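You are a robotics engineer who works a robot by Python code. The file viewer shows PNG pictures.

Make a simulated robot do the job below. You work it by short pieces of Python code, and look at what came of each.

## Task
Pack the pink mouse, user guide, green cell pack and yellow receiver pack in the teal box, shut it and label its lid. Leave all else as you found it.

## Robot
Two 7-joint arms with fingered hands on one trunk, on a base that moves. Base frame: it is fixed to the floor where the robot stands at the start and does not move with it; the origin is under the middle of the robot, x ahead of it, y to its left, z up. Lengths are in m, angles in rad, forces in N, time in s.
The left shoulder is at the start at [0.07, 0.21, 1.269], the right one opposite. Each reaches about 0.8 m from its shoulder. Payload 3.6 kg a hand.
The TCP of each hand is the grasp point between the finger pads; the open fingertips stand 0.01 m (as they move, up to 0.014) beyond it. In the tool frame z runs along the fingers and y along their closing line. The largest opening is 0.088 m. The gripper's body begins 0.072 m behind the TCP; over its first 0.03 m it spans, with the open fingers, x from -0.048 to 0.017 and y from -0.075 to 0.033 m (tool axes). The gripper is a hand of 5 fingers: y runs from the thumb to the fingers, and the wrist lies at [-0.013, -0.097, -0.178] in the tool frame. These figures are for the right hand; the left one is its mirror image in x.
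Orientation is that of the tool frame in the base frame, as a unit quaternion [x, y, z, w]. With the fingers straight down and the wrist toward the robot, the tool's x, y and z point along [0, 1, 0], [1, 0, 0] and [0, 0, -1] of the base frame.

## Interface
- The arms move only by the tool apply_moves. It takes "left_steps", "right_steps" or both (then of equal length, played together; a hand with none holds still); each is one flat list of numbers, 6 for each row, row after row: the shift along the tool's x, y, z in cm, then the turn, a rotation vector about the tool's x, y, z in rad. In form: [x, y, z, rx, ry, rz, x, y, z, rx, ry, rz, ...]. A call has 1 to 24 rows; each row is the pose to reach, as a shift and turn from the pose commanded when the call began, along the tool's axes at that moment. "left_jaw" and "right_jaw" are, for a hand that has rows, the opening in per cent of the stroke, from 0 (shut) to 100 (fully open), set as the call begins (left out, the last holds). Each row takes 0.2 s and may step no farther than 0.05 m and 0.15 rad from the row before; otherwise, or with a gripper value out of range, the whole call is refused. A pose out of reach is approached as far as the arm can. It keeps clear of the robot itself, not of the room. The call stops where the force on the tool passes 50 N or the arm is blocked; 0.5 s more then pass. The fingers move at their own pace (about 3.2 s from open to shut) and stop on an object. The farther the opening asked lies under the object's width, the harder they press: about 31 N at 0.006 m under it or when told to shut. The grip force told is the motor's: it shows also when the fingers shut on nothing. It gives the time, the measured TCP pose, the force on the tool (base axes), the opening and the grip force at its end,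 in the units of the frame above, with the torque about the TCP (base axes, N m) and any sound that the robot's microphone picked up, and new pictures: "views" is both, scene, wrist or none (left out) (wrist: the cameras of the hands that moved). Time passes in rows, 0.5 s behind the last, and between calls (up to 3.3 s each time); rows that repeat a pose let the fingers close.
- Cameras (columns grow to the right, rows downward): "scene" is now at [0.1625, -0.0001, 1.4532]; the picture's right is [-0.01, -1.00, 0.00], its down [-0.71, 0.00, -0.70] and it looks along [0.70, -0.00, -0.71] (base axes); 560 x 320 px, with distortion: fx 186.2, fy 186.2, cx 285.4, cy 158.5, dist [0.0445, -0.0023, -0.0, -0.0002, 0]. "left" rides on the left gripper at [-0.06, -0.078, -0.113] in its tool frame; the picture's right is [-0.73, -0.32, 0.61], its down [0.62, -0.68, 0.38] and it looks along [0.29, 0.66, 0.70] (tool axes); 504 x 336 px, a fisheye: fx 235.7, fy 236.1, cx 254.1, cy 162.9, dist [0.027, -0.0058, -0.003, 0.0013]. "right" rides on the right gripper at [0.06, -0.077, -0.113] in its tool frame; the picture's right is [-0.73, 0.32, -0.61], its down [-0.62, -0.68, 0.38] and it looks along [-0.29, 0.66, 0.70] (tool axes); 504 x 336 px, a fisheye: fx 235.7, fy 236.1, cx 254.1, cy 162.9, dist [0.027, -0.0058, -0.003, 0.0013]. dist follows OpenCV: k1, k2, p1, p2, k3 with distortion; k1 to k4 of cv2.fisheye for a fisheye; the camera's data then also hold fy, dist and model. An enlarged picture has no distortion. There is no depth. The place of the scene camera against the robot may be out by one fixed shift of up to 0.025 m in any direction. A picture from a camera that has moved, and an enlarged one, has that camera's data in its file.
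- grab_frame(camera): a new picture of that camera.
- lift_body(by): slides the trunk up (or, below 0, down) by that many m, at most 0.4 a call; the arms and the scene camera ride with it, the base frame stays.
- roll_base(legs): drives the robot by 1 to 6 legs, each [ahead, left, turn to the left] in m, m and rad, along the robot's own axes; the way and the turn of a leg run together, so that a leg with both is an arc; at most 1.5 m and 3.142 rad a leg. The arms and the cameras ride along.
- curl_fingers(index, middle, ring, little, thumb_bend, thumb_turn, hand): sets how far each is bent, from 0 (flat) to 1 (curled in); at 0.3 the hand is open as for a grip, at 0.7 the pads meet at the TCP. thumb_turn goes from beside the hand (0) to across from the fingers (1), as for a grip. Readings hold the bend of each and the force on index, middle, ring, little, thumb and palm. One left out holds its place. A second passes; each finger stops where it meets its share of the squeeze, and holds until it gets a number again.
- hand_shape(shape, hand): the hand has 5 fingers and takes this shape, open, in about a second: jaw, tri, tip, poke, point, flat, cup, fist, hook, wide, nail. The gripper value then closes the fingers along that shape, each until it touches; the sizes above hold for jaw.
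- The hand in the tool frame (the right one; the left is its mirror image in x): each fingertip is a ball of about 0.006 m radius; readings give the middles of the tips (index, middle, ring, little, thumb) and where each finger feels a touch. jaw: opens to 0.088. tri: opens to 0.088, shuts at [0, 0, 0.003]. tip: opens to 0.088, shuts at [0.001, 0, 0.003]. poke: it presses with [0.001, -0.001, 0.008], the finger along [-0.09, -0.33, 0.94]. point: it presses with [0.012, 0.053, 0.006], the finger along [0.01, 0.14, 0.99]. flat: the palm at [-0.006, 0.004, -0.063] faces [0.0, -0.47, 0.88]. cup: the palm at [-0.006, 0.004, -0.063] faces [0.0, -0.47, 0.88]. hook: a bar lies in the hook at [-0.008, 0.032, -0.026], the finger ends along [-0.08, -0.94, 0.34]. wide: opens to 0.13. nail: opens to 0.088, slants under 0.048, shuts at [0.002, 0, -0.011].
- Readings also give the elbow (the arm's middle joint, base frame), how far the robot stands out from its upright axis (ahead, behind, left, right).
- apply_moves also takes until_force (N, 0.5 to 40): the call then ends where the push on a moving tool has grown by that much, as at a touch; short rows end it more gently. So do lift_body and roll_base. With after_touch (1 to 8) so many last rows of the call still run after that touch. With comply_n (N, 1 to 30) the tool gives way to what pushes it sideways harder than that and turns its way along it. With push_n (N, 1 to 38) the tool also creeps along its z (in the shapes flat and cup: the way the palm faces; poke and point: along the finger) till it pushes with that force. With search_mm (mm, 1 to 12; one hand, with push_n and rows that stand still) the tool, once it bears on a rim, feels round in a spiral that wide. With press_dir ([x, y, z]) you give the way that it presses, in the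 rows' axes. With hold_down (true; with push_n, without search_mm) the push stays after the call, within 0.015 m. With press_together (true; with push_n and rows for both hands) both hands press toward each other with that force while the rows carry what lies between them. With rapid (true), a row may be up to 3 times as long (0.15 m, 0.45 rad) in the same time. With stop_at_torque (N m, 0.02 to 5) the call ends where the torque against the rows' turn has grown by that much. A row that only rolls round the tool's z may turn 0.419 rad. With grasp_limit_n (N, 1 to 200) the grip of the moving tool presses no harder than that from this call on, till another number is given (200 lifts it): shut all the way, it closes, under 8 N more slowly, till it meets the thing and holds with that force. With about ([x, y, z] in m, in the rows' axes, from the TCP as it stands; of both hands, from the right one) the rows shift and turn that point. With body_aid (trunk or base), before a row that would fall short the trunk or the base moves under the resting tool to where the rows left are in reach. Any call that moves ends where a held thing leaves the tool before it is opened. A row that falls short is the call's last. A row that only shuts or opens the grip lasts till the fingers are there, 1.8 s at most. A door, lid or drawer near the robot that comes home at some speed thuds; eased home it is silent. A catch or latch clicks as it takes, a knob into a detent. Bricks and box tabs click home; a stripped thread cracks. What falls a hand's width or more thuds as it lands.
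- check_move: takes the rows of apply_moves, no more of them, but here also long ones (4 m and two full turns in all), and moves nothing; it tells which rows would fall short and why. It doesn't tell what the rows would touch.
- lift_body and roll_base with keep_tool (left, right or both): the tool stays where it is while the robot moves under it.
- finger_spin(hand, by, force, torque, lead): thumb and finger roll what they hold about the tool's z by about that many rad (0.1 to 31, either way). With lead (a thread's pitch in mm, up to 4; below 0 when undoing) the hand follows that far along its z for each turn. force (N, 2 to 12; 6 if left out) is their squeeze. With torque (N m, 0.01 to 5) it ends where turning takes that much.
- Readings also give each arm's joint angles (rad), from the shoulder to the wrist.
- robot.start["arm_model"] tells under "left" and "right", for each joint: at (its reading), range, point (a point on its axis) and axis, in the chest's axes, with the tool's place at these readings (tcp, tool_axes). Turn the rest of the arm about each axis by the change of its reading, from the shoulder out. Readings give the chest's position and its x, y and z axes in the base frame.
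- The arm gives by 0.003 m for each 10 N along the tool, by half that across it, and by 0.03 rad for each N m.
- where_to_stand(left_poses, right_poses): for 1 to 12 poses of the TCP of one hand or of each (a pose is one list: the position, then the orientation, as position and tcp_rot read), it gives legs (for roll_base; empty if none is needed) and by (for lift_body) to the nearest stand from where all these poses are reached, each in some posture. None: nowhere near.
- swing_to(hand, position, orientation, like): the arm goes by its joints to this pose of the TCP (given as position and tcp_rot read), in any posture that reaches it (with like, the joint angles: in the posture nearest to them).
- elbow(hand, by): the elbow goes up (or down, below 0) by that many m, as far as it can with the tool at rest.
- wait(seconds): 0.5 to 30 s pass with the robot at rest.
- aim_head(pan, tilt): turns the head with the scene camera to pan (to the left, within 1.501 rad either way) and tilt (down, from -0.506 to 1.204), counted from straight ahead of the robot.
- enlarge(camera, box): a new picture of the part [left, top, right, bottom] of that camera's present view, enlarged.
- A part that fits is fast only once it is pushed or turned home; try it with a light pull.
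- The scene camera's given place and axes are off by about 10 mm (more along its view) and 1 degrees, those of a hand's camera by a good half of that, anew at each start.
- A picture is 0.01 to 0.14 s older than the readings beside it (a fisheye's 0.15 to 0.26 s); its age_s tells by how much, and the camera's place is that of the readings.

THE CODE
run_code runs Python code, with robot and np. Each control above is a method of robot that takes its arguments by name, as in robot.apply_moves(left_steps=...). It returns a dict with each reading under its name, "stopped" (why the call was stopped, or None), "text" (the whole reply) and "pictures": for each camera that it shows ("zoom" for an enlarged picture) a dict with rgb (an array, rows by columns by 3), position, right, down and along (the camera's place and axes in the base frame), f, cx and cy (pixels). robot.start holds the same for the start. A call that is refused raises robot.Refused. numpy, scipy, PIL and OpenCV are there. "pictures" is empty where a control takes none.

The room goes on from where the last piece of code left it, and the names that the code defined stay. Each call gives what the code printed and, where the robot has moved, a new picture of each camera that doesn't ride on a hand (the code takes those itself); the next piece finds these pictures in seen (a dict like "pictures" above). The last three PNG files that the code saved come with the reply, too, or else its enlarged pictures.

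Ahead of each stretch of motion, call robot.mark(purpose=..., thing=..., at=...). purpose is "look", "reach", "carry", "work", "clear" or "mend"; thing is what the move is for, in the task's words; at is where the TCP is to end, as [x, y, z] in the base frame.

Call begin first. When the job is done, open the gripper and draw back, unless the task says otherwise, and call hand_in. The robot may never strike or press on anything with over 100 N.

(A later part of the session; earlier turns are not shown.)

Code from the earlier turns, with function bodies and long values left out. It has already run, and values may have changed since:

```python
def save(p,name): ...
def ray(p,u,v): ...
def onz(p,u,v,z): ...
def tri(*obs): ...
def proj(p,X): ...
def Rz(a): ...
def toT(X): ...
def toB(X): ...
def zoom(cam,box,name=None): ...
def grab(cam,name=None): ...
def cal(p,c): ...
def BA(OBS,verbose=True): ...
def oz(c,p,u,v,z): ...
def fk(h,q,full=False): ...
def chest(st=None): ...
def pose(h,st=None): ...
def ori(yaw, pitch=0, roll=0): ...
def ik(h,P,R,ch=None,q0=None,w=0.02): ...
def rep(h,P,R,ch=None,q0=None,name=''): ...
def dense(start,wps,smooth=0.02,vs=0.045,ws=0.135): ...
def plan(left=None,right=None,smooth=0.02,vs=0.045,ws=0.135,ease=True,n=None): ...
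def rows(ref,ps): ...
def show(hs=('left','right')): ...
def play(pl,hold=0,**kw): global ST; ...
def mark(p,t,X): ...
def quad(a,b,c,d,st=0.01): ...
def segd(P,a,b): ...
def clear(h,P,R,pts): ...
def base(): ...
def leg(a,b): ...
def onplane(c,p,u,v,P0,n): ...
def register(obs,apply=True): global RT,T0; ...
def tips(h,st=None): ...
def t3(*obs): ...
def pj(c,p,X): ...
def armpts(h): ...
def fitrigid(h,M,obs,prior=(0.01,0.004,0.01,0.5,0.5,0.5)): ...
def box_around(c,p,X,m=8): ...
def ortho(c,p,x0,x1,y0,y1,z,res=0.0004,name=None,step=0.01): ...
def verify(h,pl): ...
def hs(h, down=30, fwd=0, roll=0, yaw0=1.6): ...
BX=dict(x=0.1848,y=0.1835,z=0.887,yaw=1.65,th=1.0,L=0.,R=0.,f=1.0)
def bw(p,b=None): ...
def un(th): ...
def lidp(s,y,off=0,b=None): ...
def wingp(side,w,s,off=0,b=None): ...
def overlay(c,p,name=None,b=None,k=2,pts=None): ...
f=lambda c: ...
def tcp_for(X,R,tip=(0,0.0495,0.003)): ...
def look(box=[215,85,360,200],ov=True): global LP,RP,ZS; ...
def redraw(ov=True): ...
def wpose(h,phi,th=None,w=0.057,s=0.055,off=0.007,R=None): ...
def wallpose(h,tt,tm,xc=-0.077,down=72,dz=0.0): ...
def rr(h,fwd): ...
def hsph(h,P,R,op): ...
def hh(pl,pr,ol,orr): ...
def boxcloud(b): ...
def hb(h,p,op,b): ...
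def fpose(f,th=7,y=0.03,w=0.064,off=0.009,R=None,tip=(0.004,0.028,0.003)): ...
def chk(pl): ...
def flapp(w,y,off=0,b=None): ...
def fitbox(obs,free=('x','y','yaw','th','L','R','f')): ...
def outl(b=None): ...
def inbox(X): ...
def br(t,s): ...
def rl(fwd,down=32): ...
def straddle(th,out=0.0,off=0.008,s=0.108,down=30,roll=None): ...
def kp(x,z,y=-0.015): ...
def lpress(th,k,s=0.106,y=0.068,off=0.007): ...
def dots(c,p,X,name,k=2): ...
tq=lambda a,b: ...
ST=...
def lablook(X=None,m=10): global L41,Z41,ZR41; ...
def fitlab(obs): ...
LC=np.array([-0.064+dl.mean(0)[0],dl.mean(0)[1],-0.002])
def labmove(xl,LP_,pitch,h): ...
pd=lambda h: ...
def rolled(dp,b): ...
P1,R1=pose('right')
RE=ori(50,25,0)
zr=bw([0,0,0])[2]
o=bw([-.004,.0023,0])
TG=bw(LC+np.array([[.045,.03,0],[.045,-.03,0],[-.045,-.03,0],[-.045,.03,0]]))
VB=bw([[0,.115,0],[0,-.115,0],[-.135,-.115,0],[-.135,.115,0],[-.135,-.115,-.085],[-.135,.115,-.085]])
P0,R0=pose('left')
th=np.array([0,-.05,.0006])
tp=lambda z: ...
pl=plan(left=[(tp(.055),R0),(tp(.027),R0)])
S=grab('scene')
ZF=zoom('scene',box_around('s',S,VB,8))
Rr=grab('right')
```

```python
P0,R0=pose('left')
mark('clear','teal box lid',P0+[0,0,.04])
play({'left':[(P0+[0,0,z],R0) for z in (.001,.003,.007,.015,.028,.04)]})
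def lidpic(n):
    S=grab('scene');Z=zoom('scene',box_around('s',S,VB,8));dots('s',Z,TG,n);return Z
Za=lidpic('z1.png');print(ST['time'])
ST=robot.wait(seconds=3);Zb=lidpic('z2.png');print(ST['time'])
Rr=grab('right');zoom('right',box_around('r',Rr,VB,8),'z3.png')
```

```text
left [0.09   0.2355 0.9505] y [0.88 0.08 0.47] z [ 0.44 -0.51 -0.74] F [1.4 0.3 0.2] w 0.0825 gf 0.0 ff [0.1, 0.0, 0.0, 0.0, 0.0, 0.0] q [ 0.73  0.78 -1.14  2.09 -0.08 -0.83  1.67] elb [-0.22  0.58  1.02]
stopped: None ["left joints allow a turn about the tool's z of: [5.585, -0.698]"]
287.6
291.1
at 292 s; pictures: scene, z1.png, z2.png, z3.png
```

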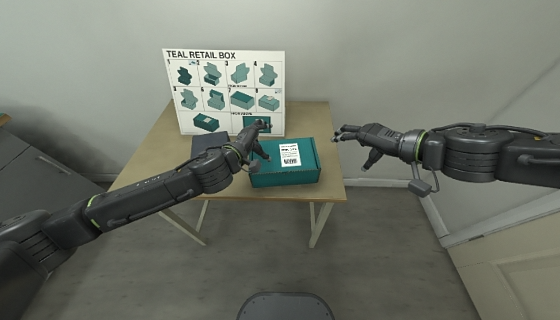

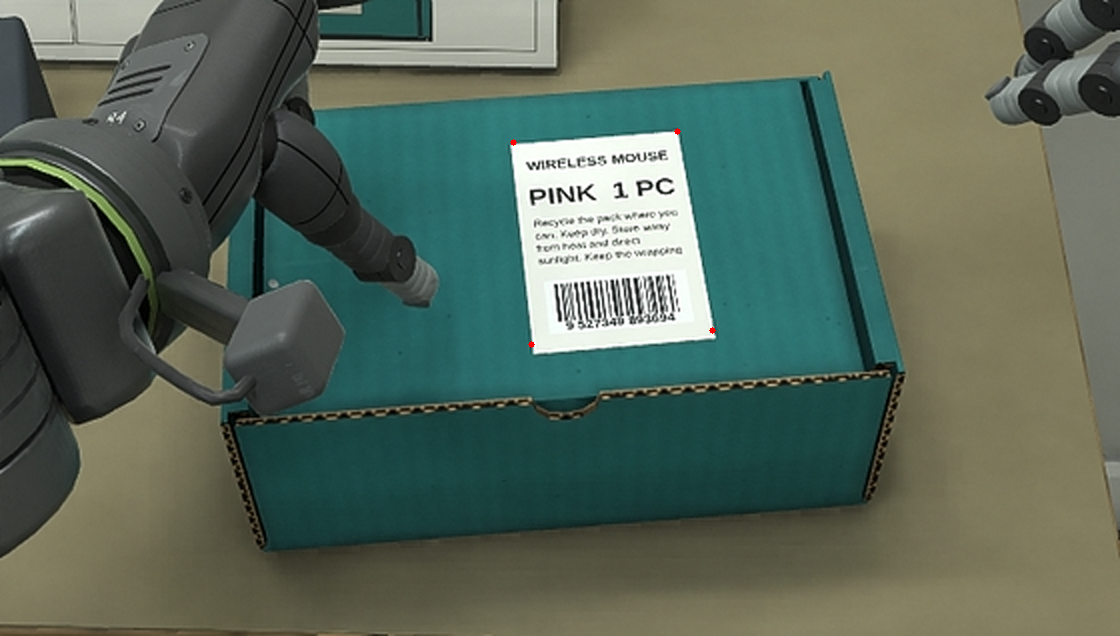

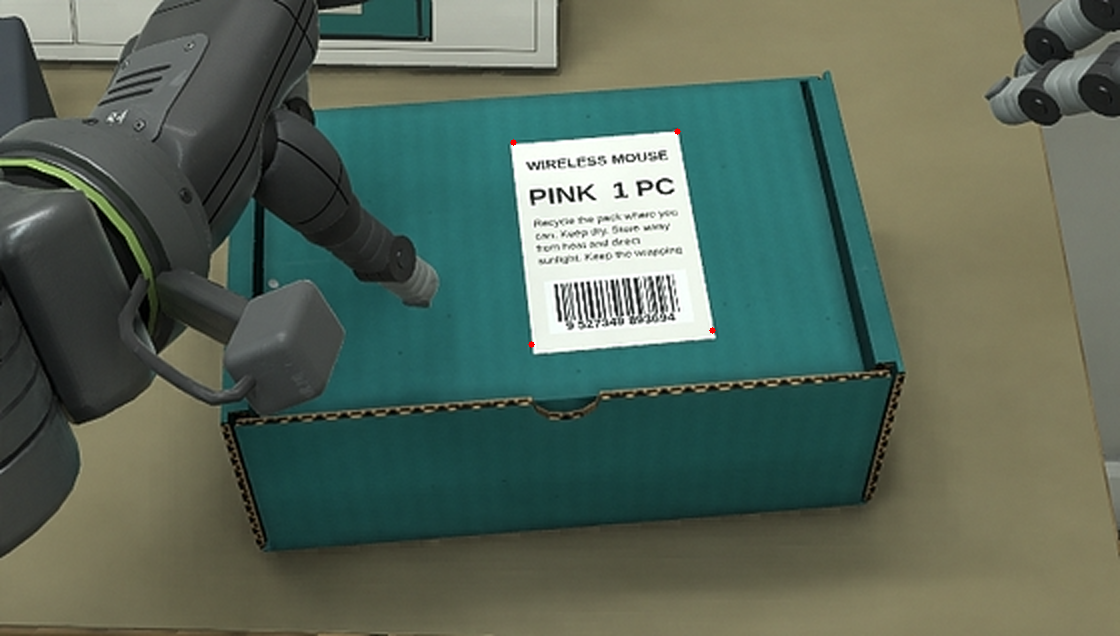

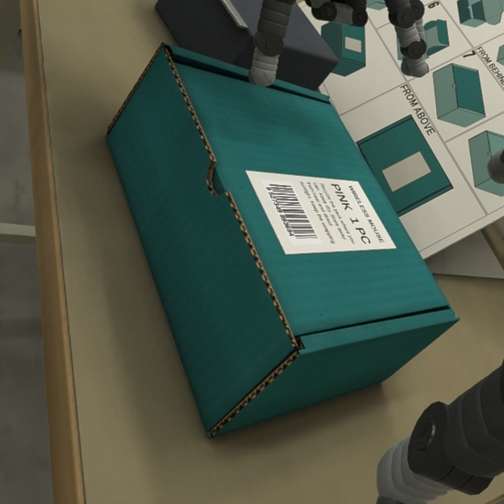

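```python
P0,R0=pose('left')
pl=plan(left=[(bw([-.155,.16,.10]),R0)])
if chk(pl):
    mark('clear','teal box',pl['left'][-1][0]);play(pl)
Zc=lidpic('z1.png');zoom('left',[255,140,475,325],'z2.png')
Rr=grab('right');zoom('right',box_around('r',Rr,VB,40),'z3.png')
print(ST['left_grip_width'],ST['right_grip_width'],BX,bw([-.066,0,0]))
from PIL import Image
Image.fromarray(robot.start['pictures']['scene']['rgb']).resize((1120,640)).save('start.png')
import os;print(os.path.abspath('start.png'))
```

```text
['every row is in reach']
left [-0.0141  0.3401  0.9845] y [0.88 0.08 0.47] z [ 0.44 -0.51 -0.74] F [1.1 0.6 0. ] w 0.0825 gf 0.1 ff [0.0, 0.0, 0.1, 0.0, 0.1, 0.1] q [ 0.52  1.35 -1.03  2.49 -0.2  -0.7   1.95] elb [-0.33  0.68  1.12]
stopped: None ["left joints allow a turn about the tool's z of: [5.061, 0.0]"]
0.0825 0.0808 {'x': np.float64(0.16078295235651263), 'y': np.float64(0.2017118756207998), 'z': 0.8855, 'yaw': 8.21988644584036, 'th': 90, 'L': 90, 'R': 90, 'f': 90, 'LL': 0.1285, 'FL': 0.08} [0.0955 0.1923 0.8855]
/workdir/runs/start0/start.png
at 296 s; pictures: scene, z2.png, z3.png, start.png
```

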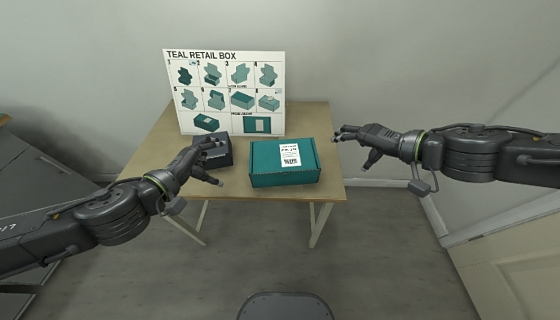

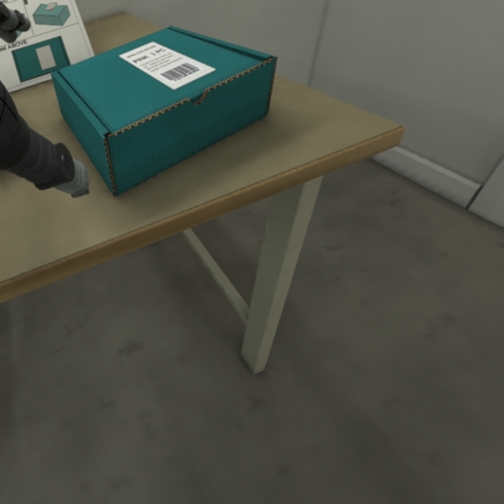

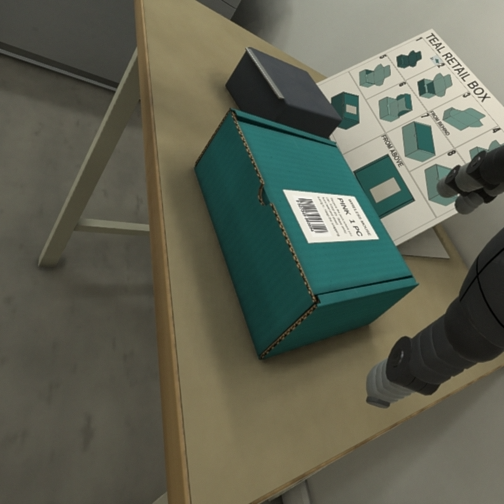

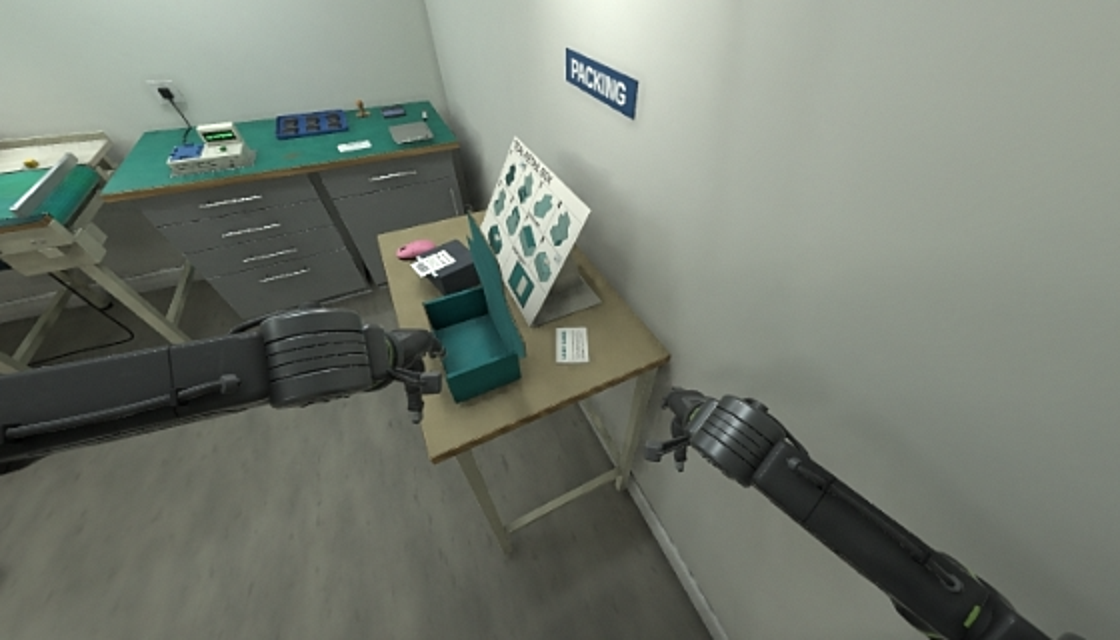

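```python
S0=robot.start['pictures']['scene']
a=oz('s',S0,457/2,404/2,.8);b=oz('s',S0,521/2,378/2,.8);c=oz('s',S0,424/2,305/2,.8855)
now=bw([[-.132,-.11,-.0855],[0,-.11,-.0855],[-.132,.11,0]])
print(np.array([a,b,c]),now,np.linalg.norm(np.array([a,b,c])-now,axis=1))
S=grab('scene');print('board corner',oz('s',S0,531/2,326/2,.8),oz('s',S,285,137,.8))
Zc=lidpic('z1.png')
```

```text
[[0.0641 0.0817 0.8   ]
 [0.1973 0.0871 0.8   ]
 [0.0594 0.2928 0.8855]] [[0.0459 0.074  0.8   ]
 [0.1765 0.0928 0.8   ]
 [0.0144 0.2917 0.8855]] [0.0198 0.0216 0.045 ]
board corner [0.2674 0.2169 0.8   ] [0.2587 0.1982 0.8   ]
at 299 s; pictures: z1.png
```

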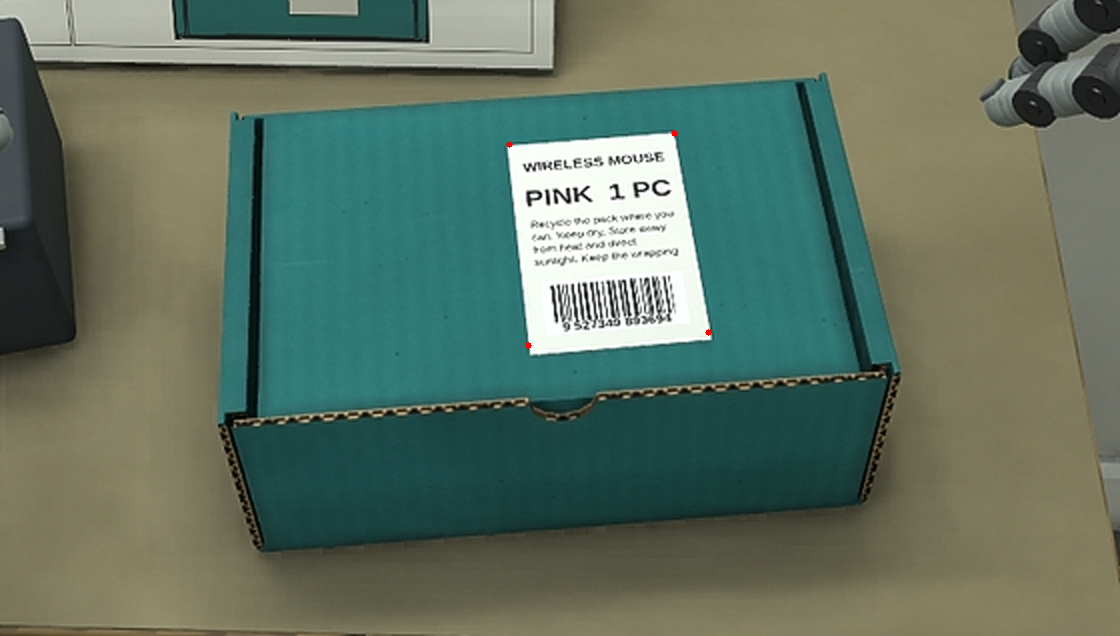

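Request:
hand_in()

```text
Handed in.
```

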